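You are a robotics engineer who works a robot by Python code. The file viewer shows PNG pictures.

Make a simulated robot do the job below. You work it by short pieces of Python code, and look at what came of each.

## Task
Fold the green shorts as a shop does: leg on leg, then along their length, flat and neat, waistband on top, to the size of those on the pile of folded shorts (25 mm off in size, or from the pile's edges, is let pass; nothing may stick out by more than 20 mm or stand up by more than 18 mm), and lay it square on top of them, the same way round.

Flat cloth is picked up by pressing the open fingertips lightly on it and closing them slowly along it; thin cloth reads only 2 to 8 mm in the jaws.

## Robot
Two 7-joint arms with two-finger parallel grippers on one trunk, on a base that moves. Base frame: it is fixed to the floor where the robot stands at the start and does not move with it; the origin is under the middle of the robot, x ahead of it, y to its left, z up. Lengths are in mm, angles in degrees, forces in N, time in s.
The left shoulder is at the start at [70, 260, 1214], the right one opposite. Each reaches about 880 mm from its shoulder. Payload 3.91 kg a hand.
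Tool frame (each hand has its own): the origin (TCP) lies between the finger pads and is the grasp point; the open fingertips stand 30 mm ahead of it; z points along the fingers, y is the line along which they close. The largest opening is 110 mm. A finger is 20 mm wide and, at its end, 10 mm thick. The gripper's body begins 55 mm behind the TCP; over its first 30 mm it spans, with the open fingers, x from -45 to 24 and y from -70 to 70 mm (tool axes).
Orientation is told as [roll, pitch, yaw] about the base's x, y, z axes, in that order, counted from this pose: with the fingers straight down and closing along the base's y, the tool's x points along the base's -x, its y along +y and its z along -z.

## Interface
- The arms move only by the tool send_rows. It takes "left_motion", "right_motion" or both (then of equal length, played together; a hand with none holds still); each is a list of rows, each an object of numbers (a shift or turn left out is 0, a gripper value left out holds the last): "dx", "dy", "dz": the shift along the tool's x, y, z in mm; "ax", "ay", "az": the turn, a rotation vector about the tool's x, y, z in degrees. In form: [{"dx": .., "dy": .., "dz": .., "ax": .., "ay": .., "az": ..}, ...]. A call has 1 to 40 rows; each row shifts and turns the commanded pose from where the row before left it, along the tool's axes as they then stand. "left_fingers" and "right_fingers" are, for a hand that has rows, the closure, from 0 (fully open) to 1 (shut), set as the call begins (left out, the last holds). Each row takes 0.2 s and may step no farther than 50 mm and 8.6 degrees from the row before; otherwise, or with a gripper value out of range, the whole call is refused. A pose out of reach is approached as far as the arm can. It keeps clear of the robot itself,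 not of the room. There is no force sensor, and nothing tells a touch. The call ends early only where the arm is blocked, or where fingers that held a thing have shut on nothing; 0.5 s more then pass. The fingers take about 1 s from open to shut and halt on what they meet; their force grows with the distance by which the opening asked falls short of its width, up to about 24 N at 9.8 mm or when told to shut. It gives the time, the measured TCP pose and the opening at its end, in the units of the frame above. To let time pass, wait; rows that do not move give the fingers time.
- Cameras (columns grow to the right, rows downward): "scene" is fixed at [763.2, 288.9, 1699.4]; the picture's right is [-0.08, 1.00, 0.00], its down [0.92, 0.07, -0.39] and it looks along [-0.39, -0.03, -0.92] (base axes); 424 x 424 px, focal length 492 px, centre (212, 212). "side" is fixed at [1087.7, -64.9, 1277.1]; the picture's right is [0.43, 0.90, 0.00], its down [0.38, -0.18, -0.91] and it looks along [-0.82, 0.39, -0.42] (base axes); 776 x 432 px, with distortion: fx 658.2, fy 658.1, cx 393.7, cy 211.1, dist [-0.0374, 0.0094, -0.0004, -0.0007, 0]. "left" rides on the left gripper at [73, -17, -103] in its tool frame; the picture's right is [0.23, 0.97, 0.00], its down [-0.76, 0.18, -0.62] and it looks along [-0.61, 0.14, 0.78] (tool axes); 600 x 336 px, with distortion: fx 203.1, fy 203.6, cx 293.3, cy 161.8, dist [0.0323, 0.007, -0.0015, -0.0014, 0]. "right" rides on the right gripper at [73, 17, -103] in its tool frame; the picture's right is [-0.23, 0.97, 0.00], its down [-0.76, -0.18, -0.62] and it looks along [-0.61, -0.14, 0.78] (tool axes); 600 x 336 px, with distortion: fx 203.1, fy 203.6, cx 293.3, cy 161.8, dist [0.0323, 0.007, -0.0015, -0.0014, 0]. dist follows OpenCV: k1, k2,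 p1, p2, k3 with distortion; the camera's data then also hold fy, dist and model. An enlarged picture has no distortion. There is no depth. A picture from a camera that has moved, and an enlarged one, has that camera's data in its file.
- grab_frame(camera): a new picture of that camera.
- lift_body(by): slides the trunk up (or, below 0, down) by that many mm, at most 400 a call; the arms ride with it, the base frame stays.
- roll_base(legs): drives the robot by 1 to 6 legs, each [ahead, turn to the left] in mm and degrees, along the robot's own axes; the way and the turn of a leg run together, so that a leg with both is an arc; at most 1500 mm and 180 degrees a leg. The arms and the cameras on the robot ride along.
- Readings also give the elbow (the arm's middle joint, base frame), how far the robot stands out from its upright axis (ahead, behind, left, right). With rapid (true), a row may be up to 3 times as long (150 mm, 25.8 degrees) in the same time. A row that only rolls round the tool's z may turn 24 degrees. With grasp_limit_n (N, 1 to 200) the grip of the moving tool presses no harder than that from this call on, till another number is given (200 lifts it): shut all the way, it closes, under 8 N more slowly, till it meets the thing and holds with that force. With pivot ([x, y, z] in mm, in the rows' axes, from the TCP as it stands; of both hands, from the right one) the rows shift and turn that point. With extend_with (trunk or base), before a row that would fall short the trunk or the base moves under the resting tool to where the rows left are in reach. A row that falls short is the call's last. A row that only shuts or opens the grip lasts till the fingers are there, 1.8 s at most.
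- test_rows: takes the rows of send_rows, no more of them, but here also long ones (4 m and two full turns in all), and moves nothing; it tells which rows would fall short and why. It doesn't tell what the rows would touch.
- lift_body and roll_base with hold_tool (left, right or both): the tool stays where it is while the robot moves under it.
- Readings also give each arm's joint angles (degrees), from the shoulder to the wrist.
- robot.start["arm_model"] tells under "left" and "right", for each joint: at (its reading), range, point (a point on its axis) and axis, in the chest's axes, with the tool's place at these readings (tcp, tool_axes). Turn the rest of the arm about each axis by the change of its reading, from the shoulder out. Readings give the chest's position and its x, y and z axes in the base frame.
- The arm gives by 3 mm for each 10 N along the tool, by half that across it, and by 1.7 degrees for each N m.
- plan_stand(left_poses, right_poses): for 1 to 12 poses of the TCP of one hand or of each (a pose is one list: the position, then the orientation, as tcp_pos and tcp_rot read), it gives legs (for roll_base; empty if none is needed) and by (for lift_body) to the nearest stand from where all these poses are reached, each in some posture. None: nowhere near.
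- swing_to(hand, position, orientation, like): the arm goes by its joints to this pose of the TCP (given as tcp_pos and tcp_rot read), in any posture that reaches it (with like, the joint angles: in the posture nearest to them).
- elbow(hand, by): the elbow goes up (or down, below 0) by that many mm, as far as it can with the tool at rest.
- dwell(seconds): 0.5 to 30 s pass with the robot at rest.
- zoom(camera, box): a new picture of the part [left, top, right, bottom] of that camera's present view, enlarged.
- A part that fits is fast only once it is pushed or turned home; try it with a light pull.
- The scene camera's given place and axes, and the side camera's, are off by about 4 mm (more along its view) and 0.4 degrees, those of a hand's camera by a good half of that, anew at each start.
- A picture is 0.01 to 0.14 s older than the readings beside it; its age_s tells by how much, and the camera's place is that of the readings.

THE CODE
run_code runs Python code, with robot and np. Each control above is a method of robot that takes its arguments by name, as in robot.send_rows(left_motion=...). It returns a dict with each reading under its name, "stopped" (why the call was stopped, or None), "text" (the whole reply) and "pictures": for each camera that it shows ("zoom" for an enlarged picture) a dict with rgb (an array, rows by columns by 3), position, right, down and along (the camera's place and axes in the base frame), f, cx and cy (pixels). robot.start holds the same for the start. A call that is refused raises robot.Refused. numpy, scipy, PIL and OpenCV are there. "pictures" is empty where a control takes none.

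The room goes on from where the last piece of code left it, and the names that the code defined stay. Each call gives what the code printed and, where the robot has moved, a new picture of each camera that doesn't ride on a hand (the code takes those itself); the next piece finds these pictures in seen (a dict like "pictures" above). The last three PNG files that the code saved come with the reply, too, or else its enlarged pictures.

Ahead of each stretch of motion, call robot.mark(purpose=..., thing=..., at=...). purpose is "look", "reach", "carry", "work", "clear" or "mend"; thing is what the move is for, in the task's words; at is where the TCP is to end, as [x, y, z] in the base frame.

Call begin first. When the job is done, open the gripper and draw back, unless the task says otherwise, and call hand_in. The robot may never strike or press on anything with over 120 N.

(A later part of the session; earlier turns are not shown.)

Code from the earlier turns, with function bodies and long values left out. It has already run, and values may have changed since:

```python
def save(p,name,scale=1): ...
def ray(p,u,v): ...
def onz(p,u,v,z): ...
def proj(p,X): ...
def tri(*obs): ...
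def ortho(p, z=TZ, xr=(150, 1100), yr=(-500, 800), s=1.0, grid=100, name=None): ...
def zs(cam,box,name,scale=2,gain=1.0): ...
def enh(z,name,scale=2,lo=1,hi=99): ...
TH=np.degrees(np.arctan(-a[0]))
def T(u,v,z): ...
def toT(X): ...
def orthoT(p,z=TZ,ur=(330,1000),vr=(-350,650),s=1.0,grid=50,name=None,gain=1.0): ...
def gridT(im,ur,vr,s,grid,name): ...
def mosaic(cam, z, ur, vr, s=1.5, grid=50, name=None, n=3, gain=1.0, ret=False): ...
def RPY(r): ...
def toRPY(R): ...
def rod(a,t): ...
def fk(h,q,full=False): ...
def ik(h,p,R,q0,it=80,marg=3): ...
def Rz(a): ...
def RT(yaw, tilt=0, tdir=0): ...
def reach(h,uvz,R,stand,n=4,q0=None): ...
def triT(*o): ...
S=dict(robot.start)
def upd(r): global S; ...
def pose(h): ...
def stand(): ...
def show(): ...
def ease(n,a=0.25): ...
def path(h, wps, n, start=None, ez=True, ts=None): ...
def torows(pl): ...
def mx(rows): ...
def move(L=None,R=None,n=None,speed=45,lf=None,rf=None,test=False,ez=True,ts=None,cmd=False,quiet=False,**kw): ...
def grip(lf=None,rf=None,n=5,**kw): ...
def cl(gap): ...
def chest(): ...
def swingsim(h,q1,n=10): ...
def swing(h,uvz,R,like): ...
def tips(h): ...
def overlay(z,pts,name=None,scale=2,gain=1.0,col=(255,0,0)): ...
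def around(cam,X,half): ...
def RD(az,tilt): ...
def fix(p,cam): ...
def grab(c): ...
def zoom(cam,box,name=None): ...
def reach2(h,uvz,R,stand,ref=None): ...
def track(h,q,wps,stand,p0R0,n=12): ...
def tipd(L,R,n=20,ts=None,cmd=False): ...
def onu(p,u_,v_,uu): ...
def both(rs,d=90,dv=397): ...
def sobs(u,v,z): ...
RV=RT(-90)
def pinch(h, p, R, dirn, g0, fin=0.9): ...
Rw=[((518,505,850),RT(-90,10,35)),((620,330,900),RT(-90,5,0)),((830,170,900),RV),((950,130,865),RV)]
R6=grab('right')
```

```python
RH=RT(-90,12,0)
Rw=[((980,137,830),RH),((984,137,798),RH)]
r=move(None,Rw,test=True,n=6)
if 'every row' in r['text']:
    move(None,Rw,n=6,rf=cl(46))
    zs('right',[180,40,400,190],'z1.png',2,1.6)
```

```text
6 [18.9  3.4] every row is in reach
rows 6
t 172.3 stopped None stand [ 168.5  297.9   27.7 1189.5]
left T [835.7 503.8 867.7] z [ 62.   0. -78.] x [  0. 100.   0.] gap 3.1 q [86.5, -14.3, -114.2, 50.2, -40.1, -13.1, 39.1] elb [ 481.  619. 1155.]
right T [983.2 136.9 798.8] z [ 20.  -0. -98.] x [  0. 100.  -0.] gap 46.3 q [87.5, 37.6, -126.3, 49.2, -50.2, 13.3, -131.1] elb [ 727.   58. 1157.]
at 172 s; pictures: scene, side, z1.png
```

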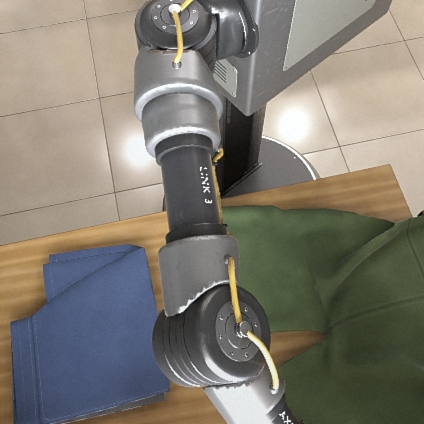

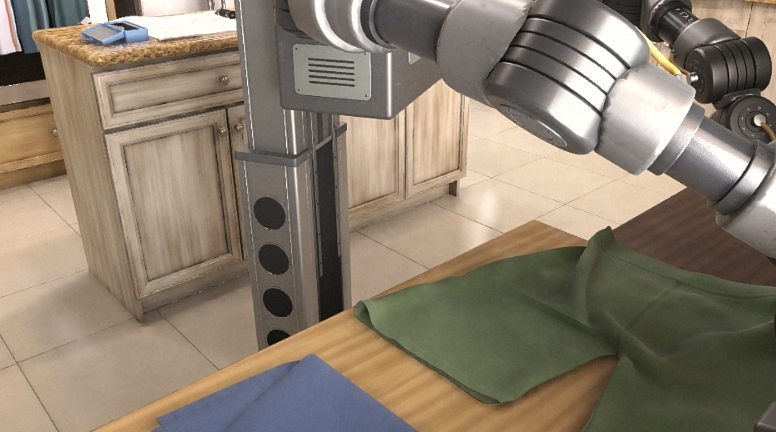

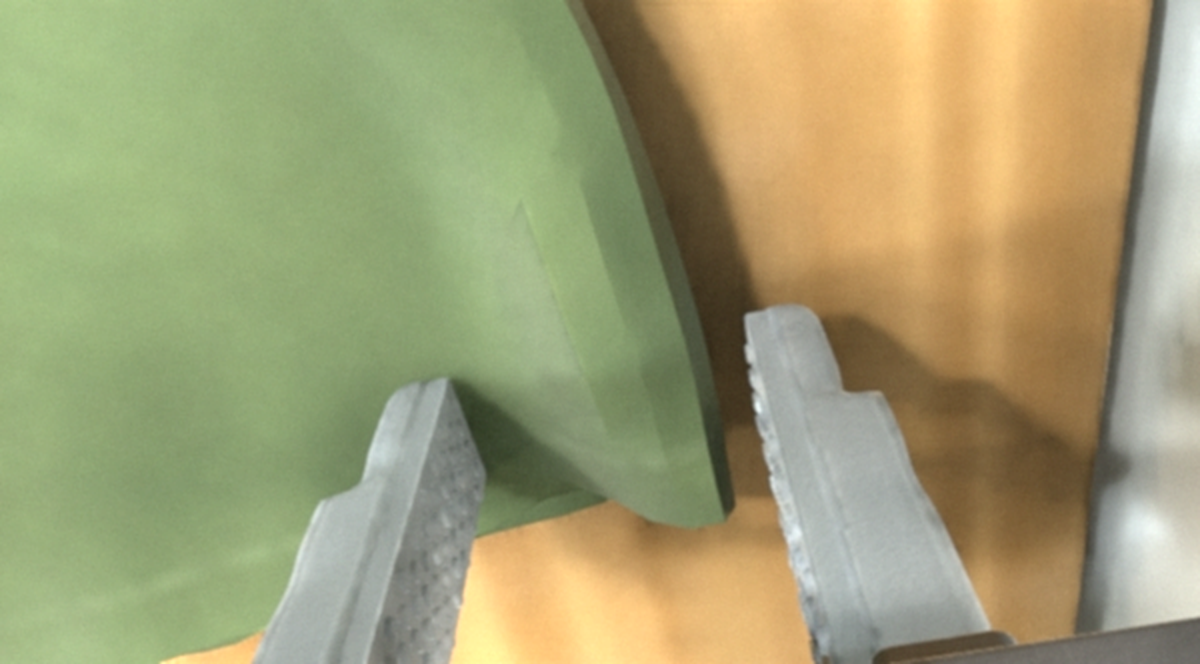

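```python
move(None,[((977,137,795),RH)],n=1,cmd=True,rf=cl(26),quiet=True); print(toT(S['right_tcp_pos']),S['right_finger_gap'])
move(None,[((968,137,792.5),RH)],n=2,cmd=True,rf=1,quiet=True); print(toT(S['right_tcp_pos']),S['right_finger_gap'])
zs('right',[180,40,400,190],'z1.png',2,1.6); save(grab('left'),'l1.png',2)
```

```text
[976.  137.2 796.6] 23.8
[969.3 137.4 795.5] 4.1
at 174 s; pictures: scene, side, z1.png, l1.png
```

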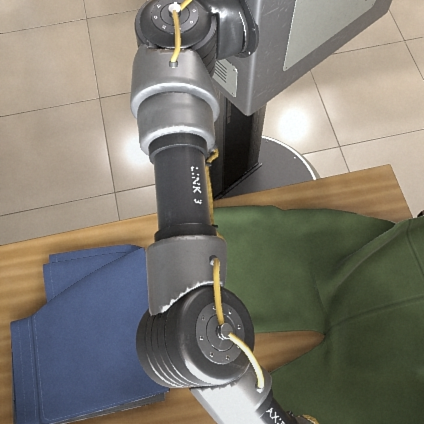

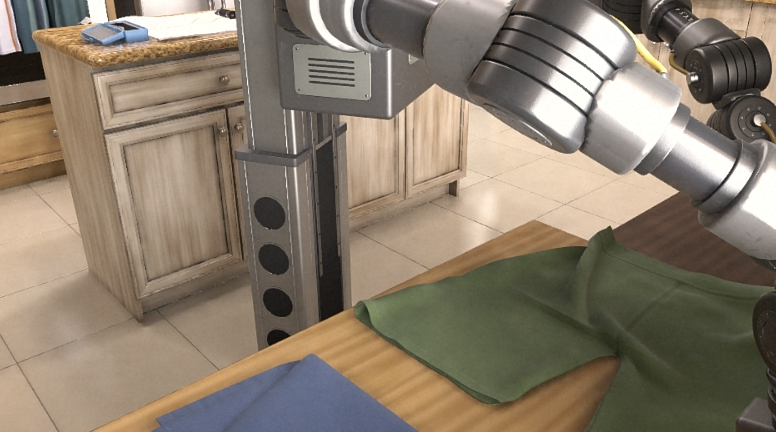

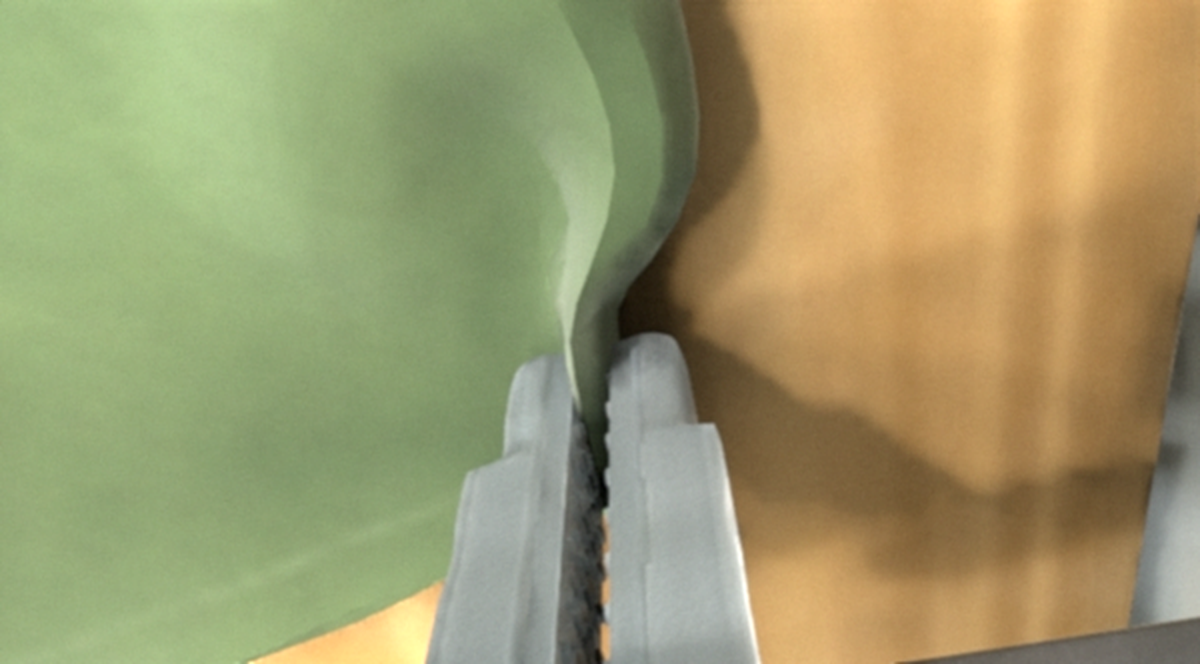

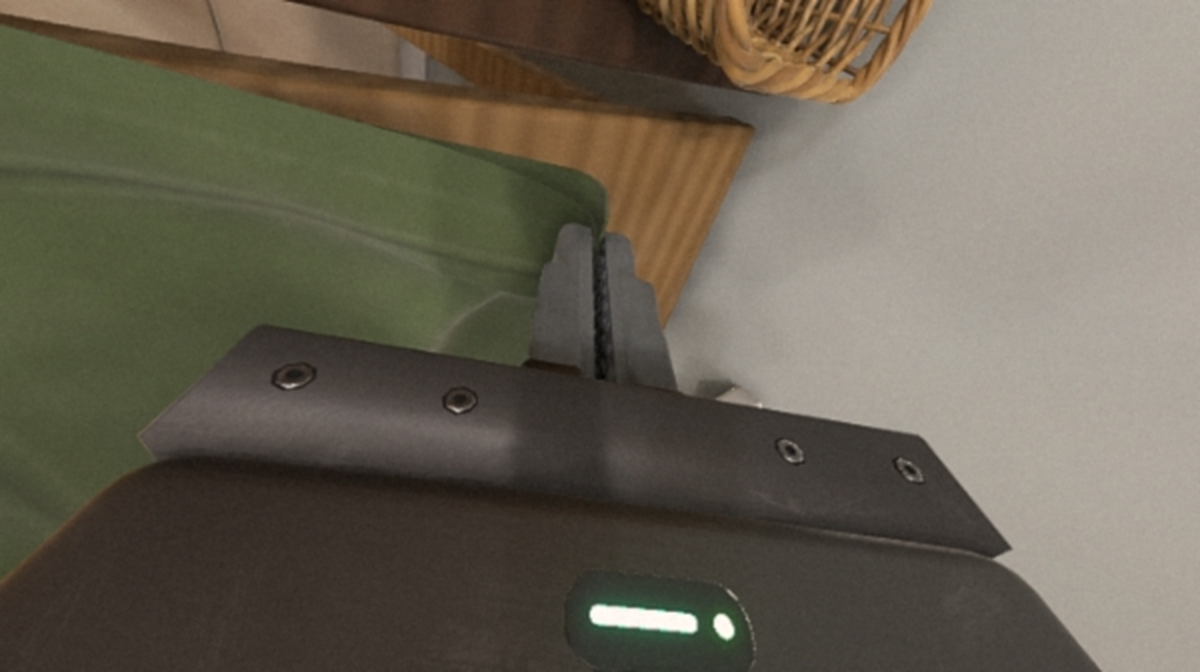

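```python
def tipwp(u,v,z,R):
    d=(Rz(-TH)@R)[:,2]; return ((u-30*d[0],v-30*d[1],z-30*d[2]),R)
def arc(uc,r,phi,v,R,z0=764): return tipwp(uc+r*np.cos(np.radians(phi)),v,z0+r*np.sin(np.radians(phi)),R)
Rw=[arc(712,260,22,132,RT(-90,12,0)),arc(712,260,45,127,RT(-90,12,0)),arc(712,262,68,122,RT(-90,12,0)),arc(712,264,90,118,RT(-90,14,0))]
Lw=[arc(698,174,36,508,RT(-90,36,0)),arc(698,172,50,512,RT(-90,32,0)),arc(698,172,70,516,RT(-90,28,0)),arc(698,172,90,520,RT(-90,24,0))]
ts=[.25,.5,.75,1]
print(tipd(Lw,Rw,ts=ts,cmd=True)); r=move(Lw,Rw,test=True,n=18,ts=ts,cmd=True)
if 'every row' in r['text']:
    robot.mark(purpose='work',thing='green shorts: fold leg on leg',at=list(T(426,112,800)))
    move(Lw,Rw,n=18,ts=ts,cmd=True)
    save(grab('left'),'l1.png',2); zs('side',[330,130,776,432],'z3.png',1.6,1.2)
```

```text
[395. 395. 394. 393. 392. 392. 393. 394. 395. 397. 398. 400. 402. 404. 406. 407. 409. 410. 411. 412. 413.]
18 [28.8  1.1] every row is in reach
rows 18
t 178.2 stopped None stand [ 168.5  297.9   27.7 1189.4]
left T [685.4 518.5 962.4] z [ 41.   0. -91.] x [  0. 100.   0.] gap 3.1 q [101.6, 0.4, -103.5, 91.7, -65.6, -10.5, 63.6] elb [ 451.  708. 1259.]
right T [ 705.6  118.7 1056.7] z [ 24.  -0. -97.] x [  0. 100.  -0.] gap 4.0 q [143.8, 59.5, -130.1, 138.4, -79.7, 9.2, -80.7] elb [ 622. -114. 1349.]
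at 179 s; pictures: scene, side, l1.png, z3.png
```

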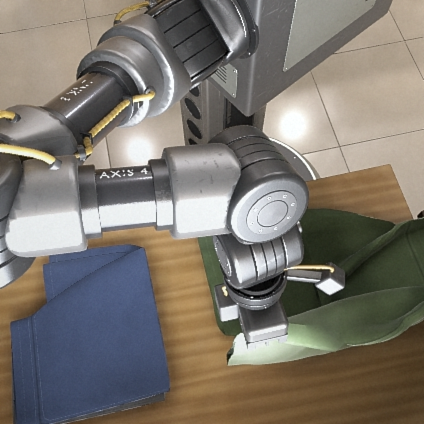

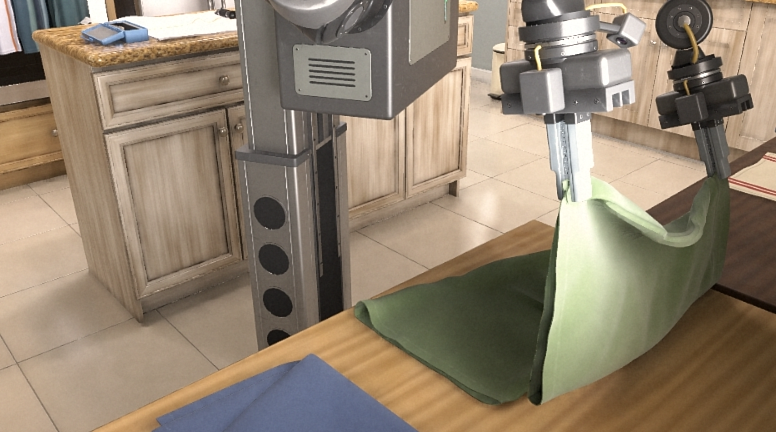

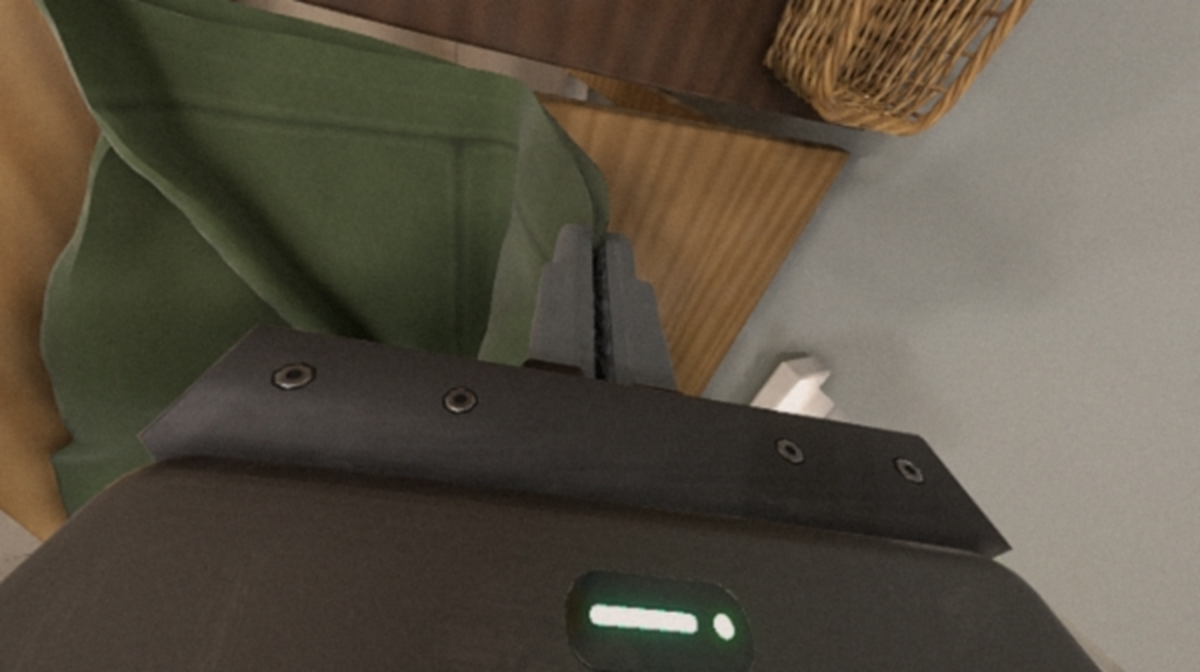

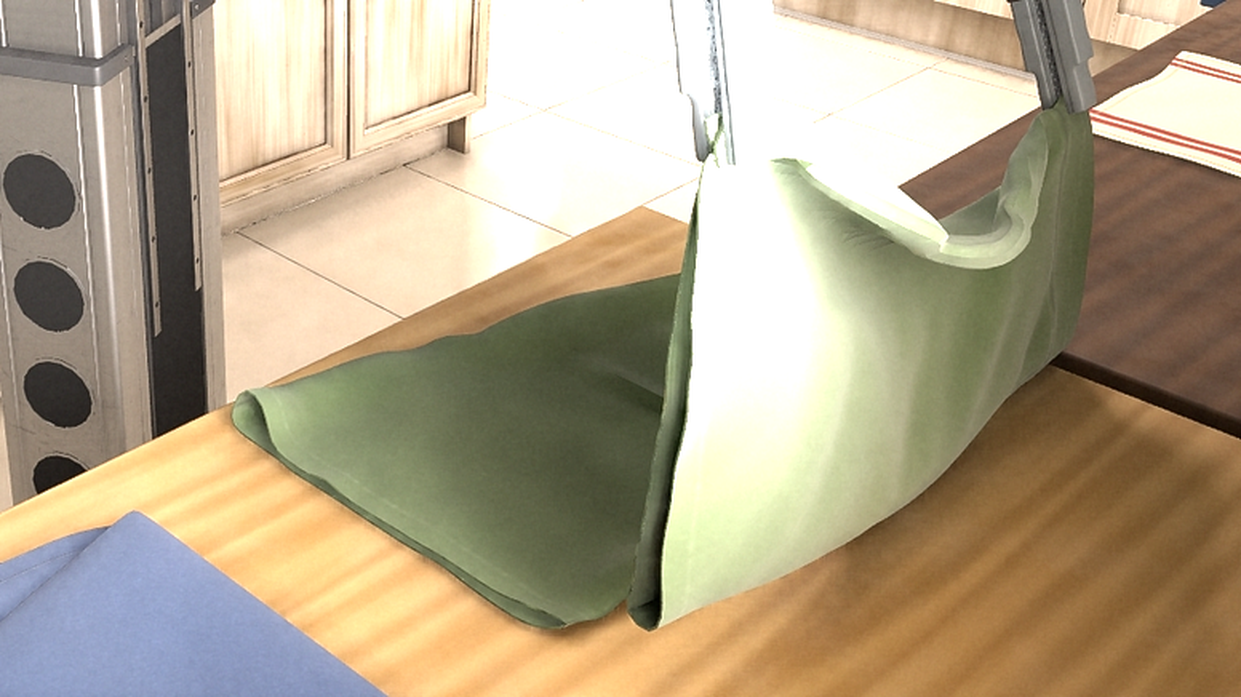

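```python
r=upd(robot.roll_base(legs=[[-135,-27.7]],hold_tool='both')); show()
mosaic('scene',765,(330,900),(0,580),1.7,50,'o2.png',2,1.4); save(grab('left'),'l1.png',2)
```

```text
t 184.2 stopped None stand [  36.7  268.5    0.2 1189.1]
left T [686.3 519.1 962.6] z [ 41.  -0. -91.] x [  1. 100.  -0.] gap 3.1 q [102.5, 32.2, -108.3, 91.7, -65.6, -10.5, 58.5] elb [ 437.  702. 1252.]
right T [ 704.8  118.6 1057.7] z [ 24.  -0. -97.] x [  0. 100.  -0.] gap 4.0 q [118.2, 8.3, -124.6, 72.1, -63.1, 23.2, -115.0] elb [ 449.  -25. 1352.]
at 185 s; pictures: scene, side, o2.png, l1.png
```

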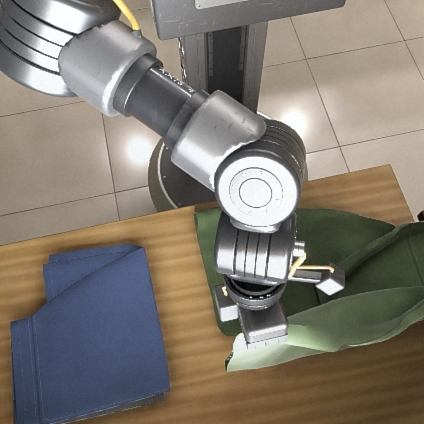

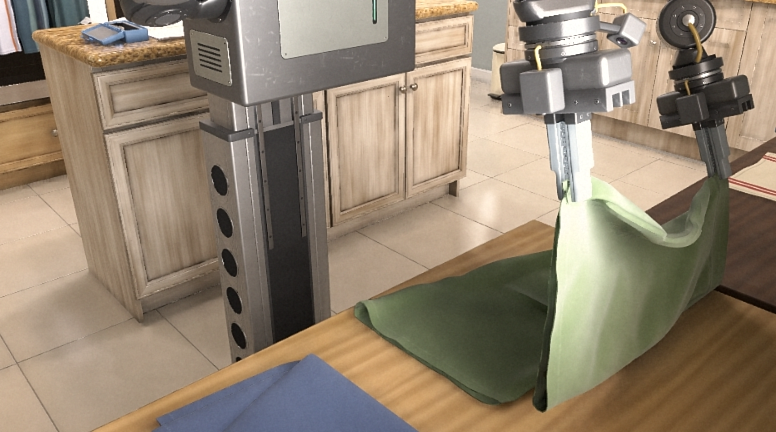

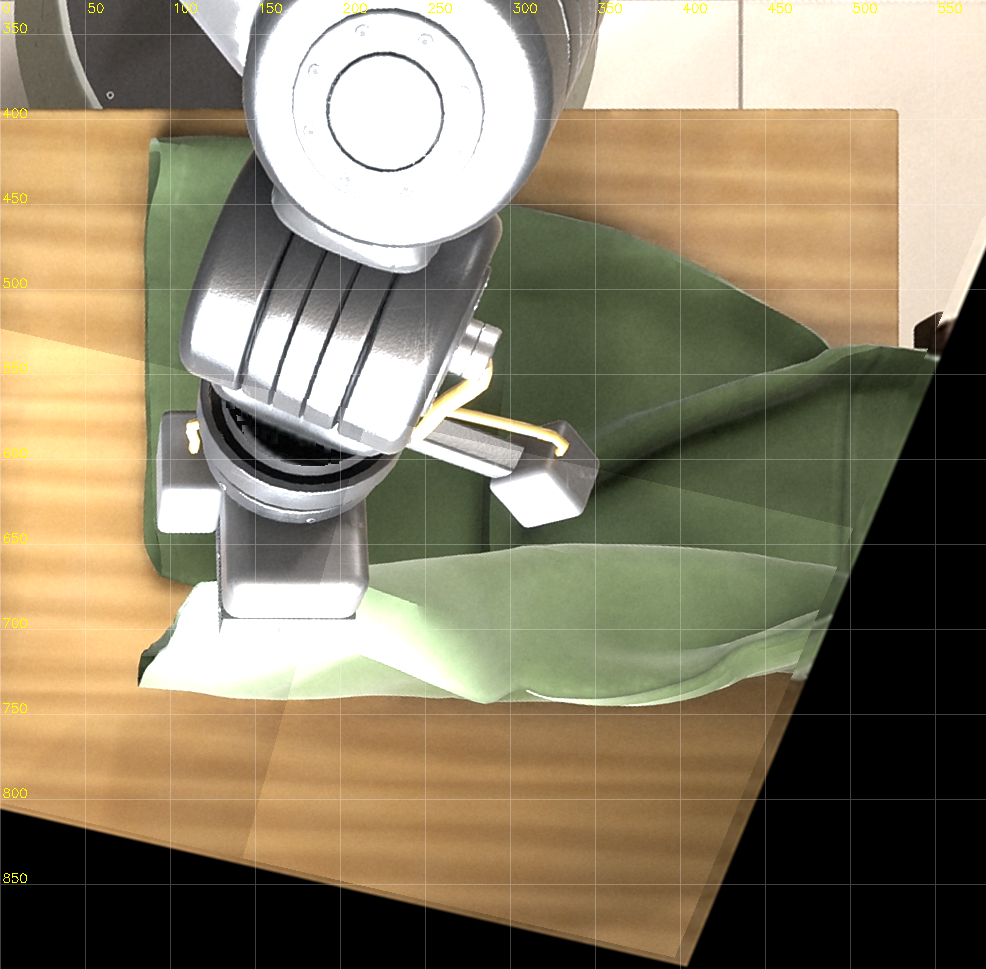

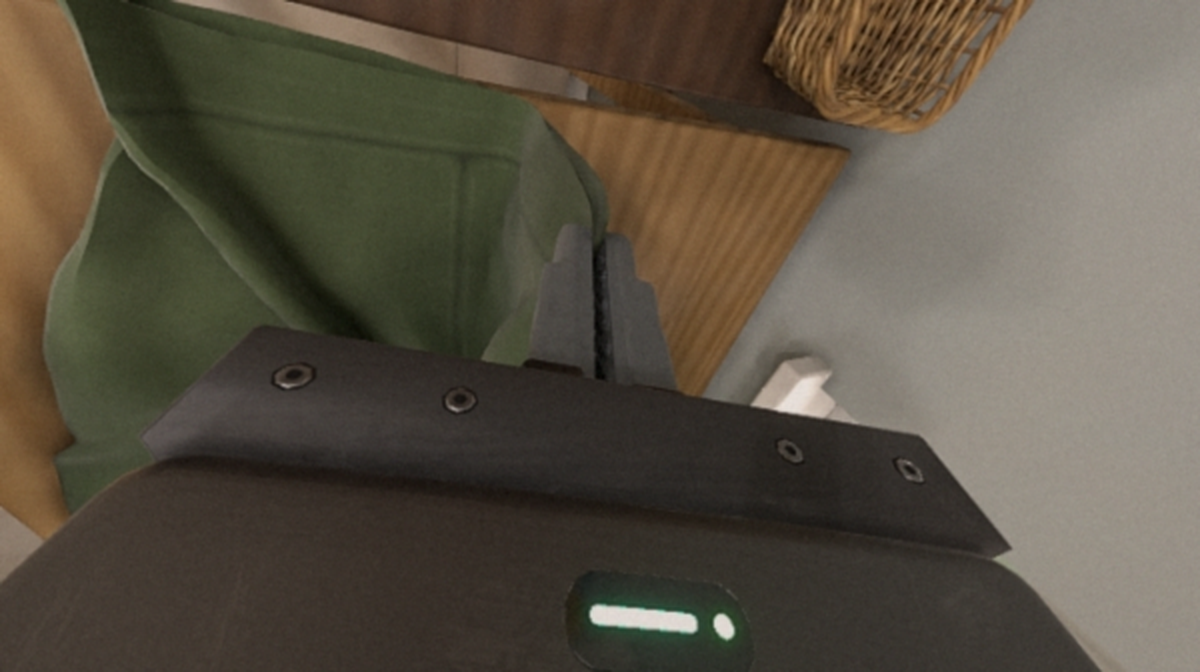

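```python
Rw=[arc(712,262,115,114,RT(-90,22,0)),arc(712,262,140,111,RT(-90,34,0)),arc(712,262,167,110,RT(-90,45,0))]
Lw=[arc(696,172,115,525,RT(-90,30,0)),arc(695,172,140,528,RT(-90,38,0)),arc(694,172,162,529,RT(-90,45,0))]
ts=[.33,.66,1]
print(tipd(Lw,Rw,ts=ts)); r=move(Lw,Rw,test=True,n=14,ts=ts)
if 'every row' in r['text']:
    move(Lw,Rw,n=14,ts=ts)
    save(grab('left'),'l1.png',2); zs('side',[280,130,720,432],'z3.png',1.6,1.2);mosaic('scene',770,(330,900),(0,580),1.7,50,'o2.png',2,1.3)
```

```text
[412. 412. 413. 414. 415. 417. 418. 419. 421. 422. 423. 423. 424. 424. 425. 425. 425. 425. 425. 425. 425.]
14 [32.   3.1] right hand would fall short: row 12, 13, 14 (row 12: joint 3, 4 at its end (1 is at the shoulder); short by 30.0 mm and 3.0 degrees; another posture of the arm reaches the last pose; with extend_with the robot looks for a place from which the rows are in reach)
at 185 s; pictures: scene, side
```

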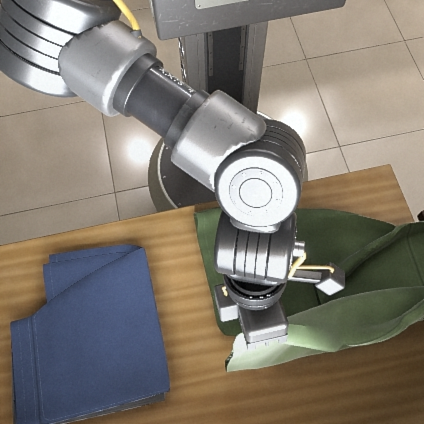

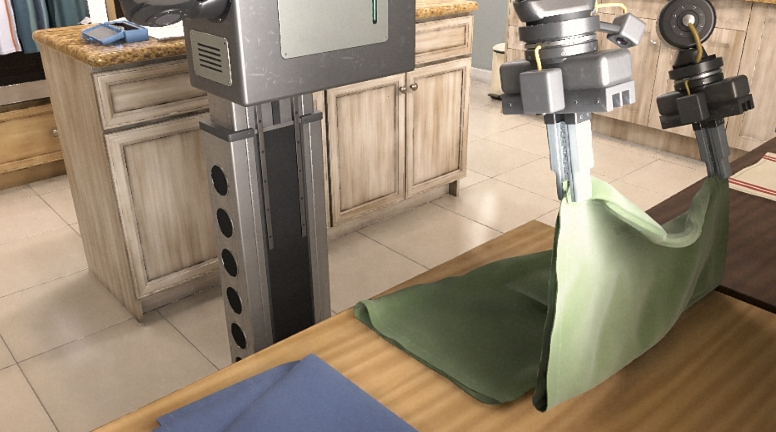

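```python
for t1,t2,t3 in[(16,20,28),(14,14,20)]:
    Rw=[arc(712,262,115,114,RT(-90,t1,0)),arc(712,262,140,111,RT(-90,t2,0)),arc(712,262,167,110,RT(-90,t3,0))]
    r=move(Lw,Rw,test=True,n=14,ts=ts)
    for t4 in(45,35): move(Lw+[tipwp(520,529,785,RT(-90,45,0))],Rw+[tipwp(447,110,778,RT(-90,t4,0))],test=True,n=18,ts=[.27,.54,.82,1])
```

```text
14 [31.2  2.1] every row is in reach
18 [32.3  5.9] right hand would fall short: row 16, 17, 18 (row 16: joint 3, 5 at its end (1 is at the shoulder); short by 14.0 mm and 5.0 degrees; another posture of the arm reaches the last pose; with extend_with the robot looks for a place from which the rows are in reach)
18 [32.7  2.4] every row is in reach
14 [30.9  2.1] every row is in reach
18 [31.7  8.7] right hand would fall short: row 16, 17, 18 (row 16: joint 3, 5 at its end (1 is at the shoulder); short by 6.0 mm and 3.0 degrees; another posture of the arm reaches the last pose; with extend_with the robot looks for a place from which the rows are in reach)
18 [32.1  5.2] every row is in reach
at 185 s; pictures: scene, side
```

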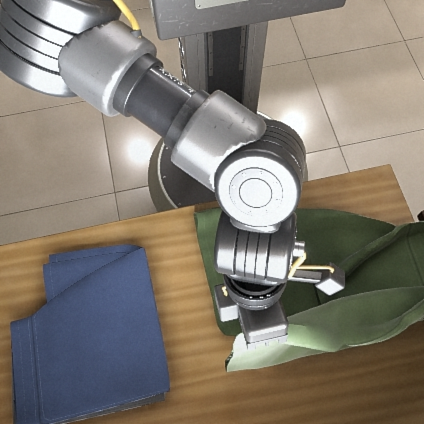

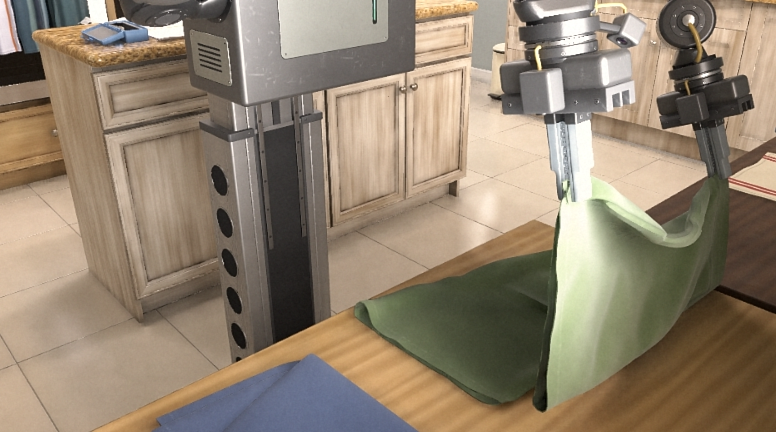

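```python
Rw=[arc(712,262,115,114,RT(-90,16,0)),arc(712,262,140,111,RT(-90,20,0)),arc(712,262,167,110,RT(-90,28,0))]
move(Lw,Rw,n=14,ts=ts)
save(grab('left'),'l1.png',2); zs('side',[280,130,720,432],'z3.png',1.6,1.2);mosaic('scene',770,(330,900),(0,580),1.7,50,'o2.png',2,1.3)
```

```text
rows 14
t 188.4 stopped None stand [  36.7  268.5    0.2 1188.2]
left T [509.1 529.9 838.7] z [ 71.   0. -71.] x [ -0. 100.   0.] gap 3.1 q [81.1, 43.0, -116.0, 131.8, -59.9, -70.6, 78.0] elb [ 398.  762. 1129.]
right T [442.  110.1 849.7] z [ 47.  -0. -88.] x [  0. 100.   0.] gap 4.0 q [99.5, 1.9, -133.4, 137.8, -72.9, -44.5, -43.7] elb [ 485.   14. 1230.]
at 189 s; pictures: scene, side, l1.png, z3.png, o2.png
```

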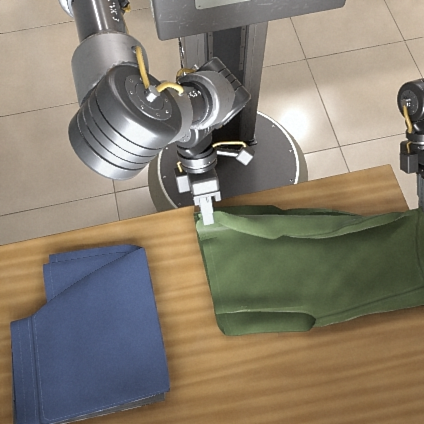

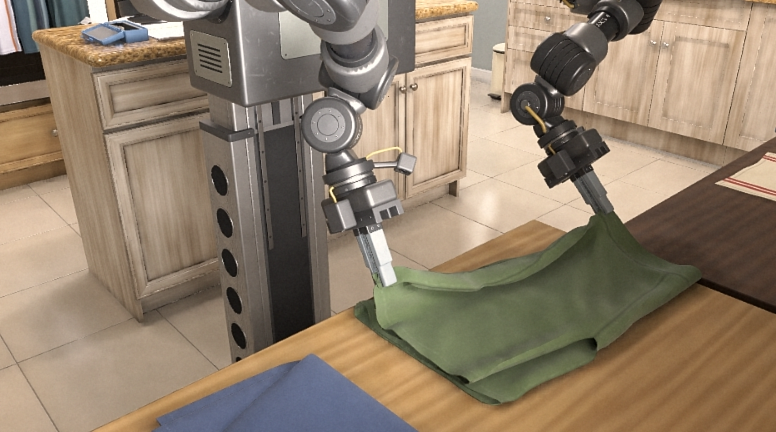

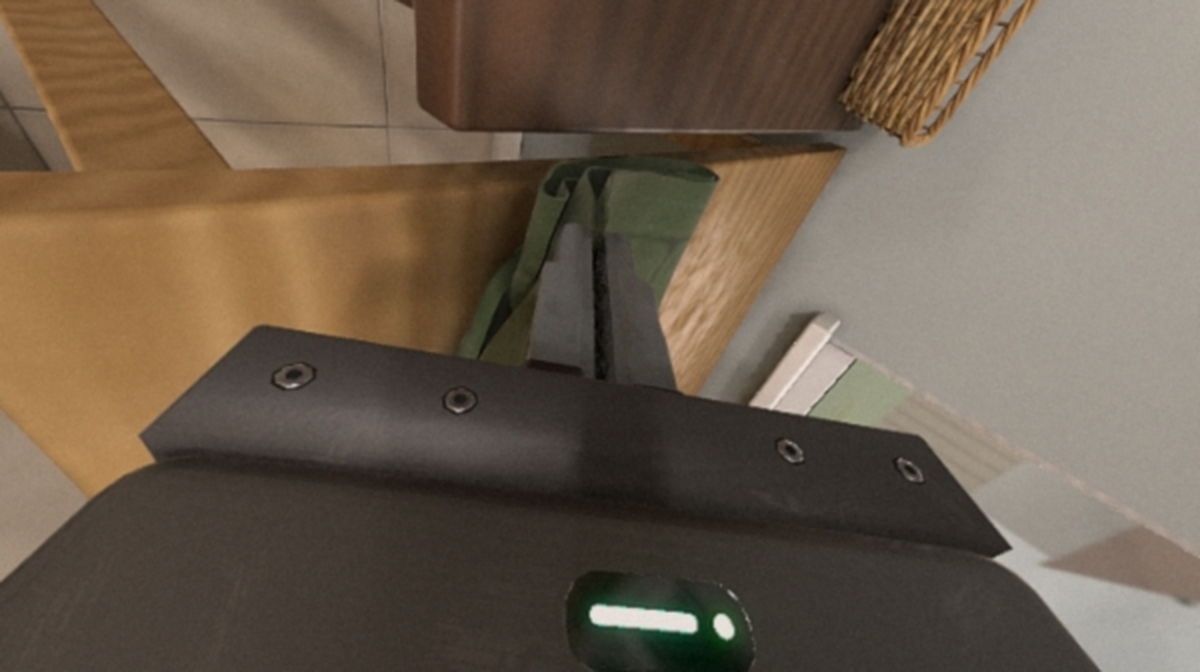

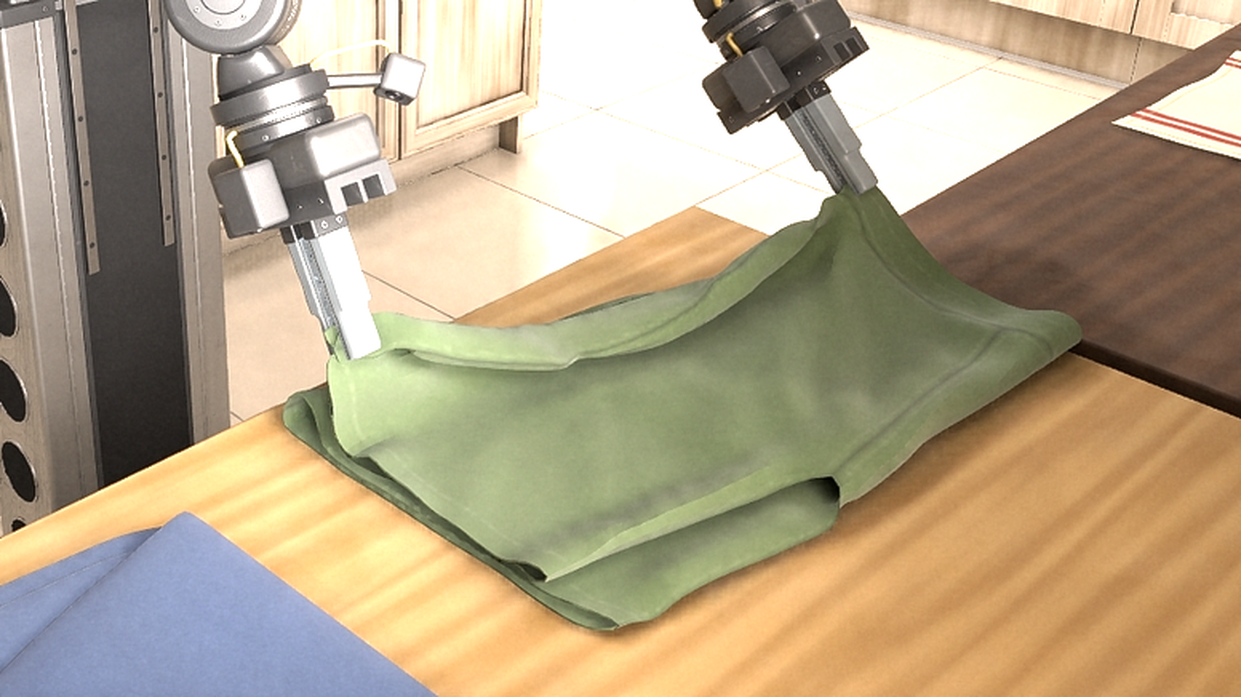

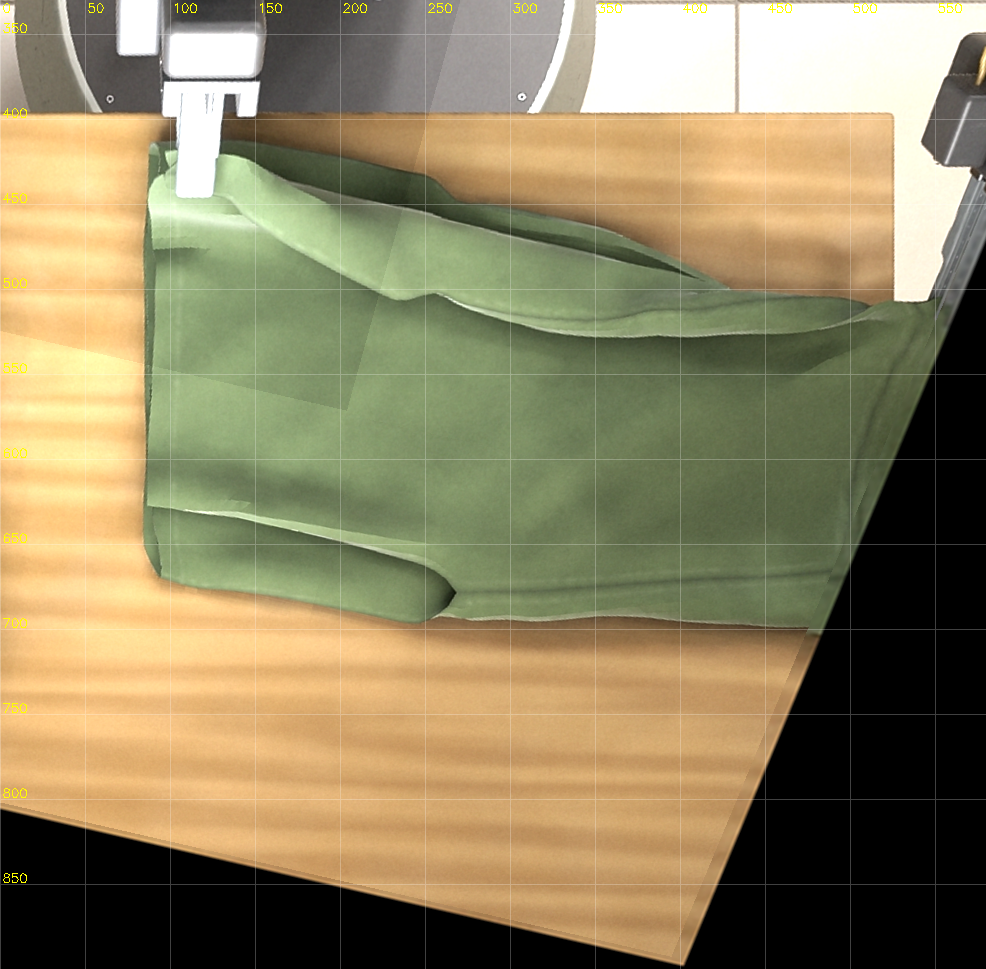

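```python
def tp(u,v,h,t): return tipwp(u,v,764+h,RT(-90,t,0))
Rw=[tp(560,112,150,20),tp(670,114,235,16),tp(722,115,252,14)]
Lw=[tp(600,528,115,36),tp(675,527,165,28),tp(708,526,176,24)]
Rw2=[tp(675,113,198,16),tp(602,112,120,22),tp(522,111,58,28),tp(468,110,28,32),tp(450,110,20,34)]
Lw2=[tp(677,527,140,28),tp(630,528,90,34),tp(575,529,52,40),tp(537,529,34,44),tp(522,529,28,45)]
ts=[.42,.8,1]
print(tipd(Lw,Rw,ts=ts)); r=move(Lw,Rw,test=True,n=12,ts=ts); r2=move(Lw+Lw2,Rw+Rw2,test=True,n=30,ts=np.arange(1,9)/8)
if 'every row' in r['text'] and 'every row' in r2['text']:
    robot.mark(purpose='mend',thing='green shorts: lay leg on leg again, edges even',at=list(T(433,110,809)))
    move(Lw,Rw,n=12,ts=ts,quiet=True); zs('side',[330,130,776,432],'z1.png',1.6,1.2)
    move(Lw2,Rw2,n=18,ts=[.2,.48,.74,.92,1])
    zs('side',[280,130,720,432],'z3.png',1.6,1.2);mosaic('scene',770,(330,900),(0,580),1.7,50,'o2.png',2,1.3)
```

```text
[426. 426. 425. 424. 423. 422. 421. 421. 420. 419. 419. 419. 419. 419. 419. 419. 419. 419. 418. 418. 418.]
12 [39.3  2.2] every row is in reach
30 [50.4  2.5] every row is in reach
rows 18
t 196.4 stopped None stand [  36.7  268.5    0.2 1189.9]
left T [500.  529.7 813.8] z [ 70.   0. -71.] x [  0. 100.   1.] gap 3.1 q [75.0, 48.4, -118.0, 129.7, -29.4, -73.3, 46.4] elb [ 366.  789. 1105.]
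right T [432.2 110.6 810.8] z [ 55.  -0. -83.] x [  0. 100.  -0.] gap 4.0 q [93.1, -11.8, -146.7, 135.1, -78.3, -55.1, -23.1] elb [ 475.   99. 1184.]
OFF right [-1.   0.6  1.9]
at 196 s; pictures: scene, side, z1.png, z3.png, o2.png
```

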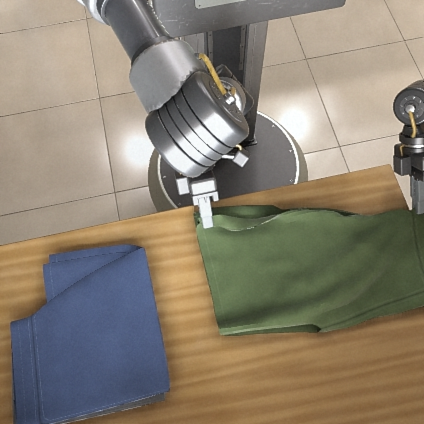

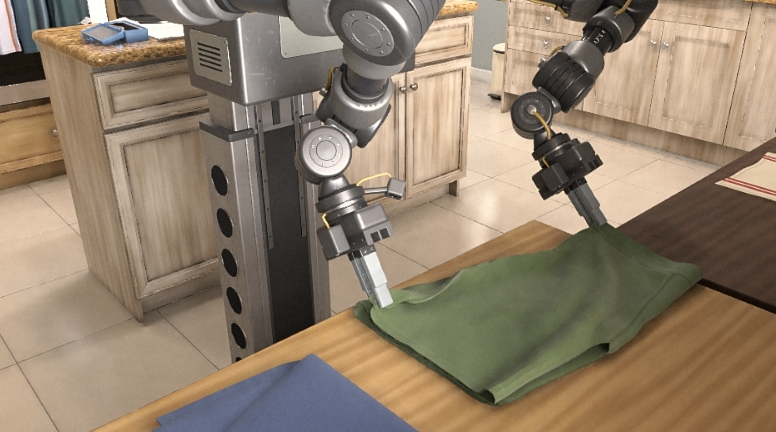

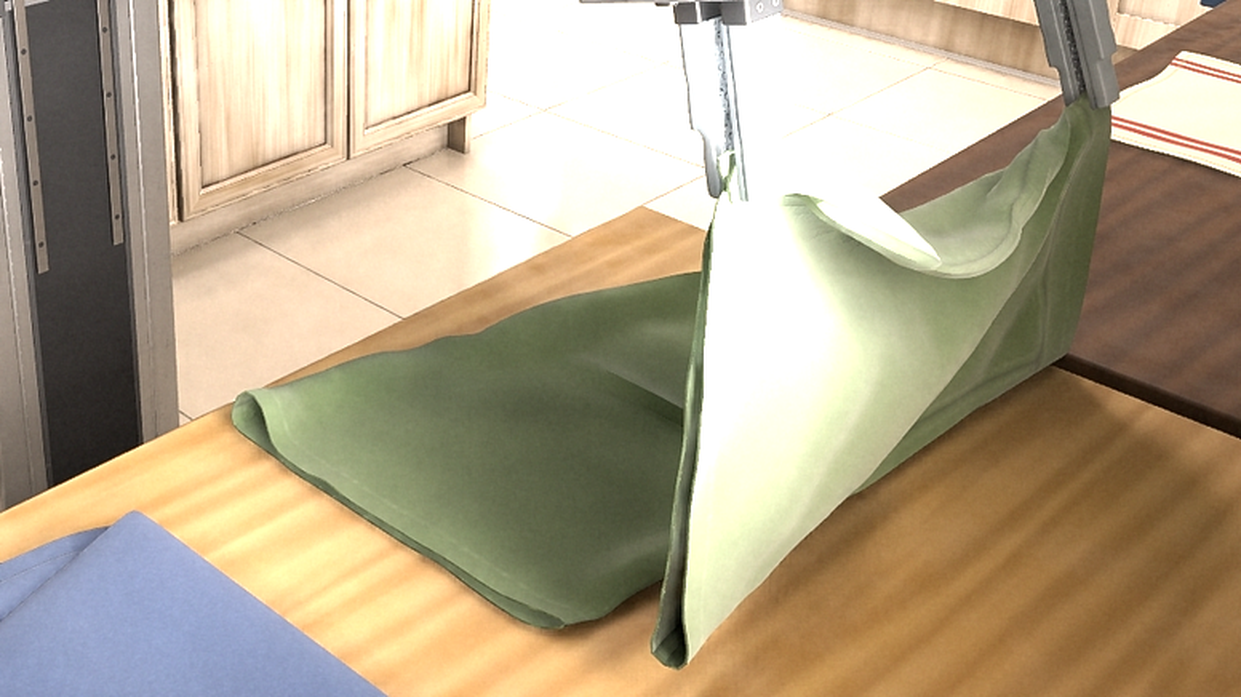

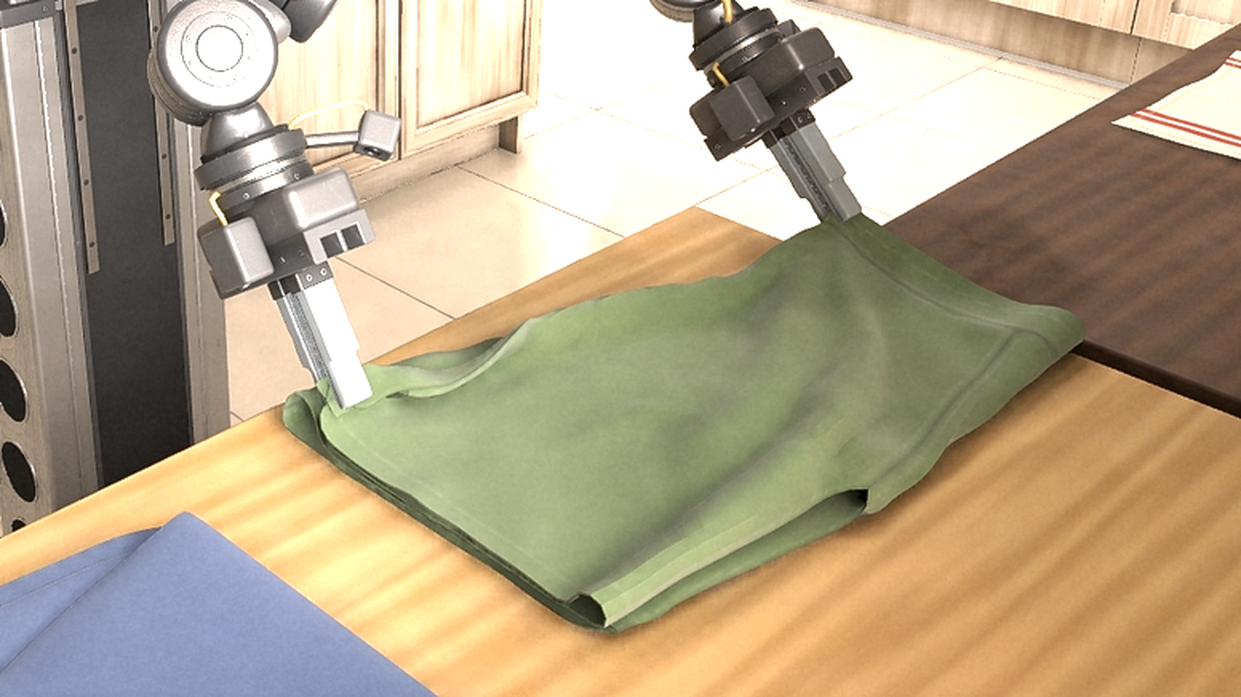

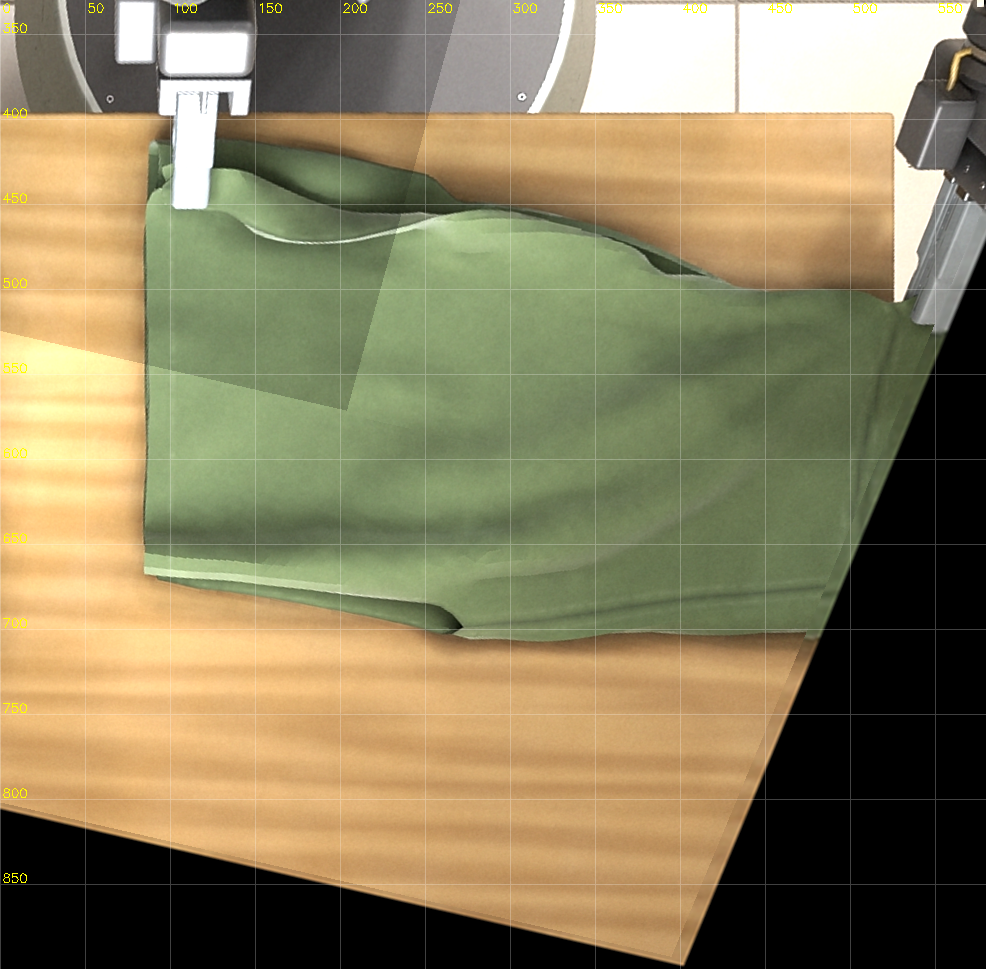

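```python
zs('left',[190,50,400,190],'z1.png',2,1.7); zs('right',[180,40,400,190],'z2.png',2,1.2); zs('side',[520,170,720,320],'z3.png',1.6,1.4);
```

```text
at 196 s; pictures: z1.png, z2.png, z3.png
```

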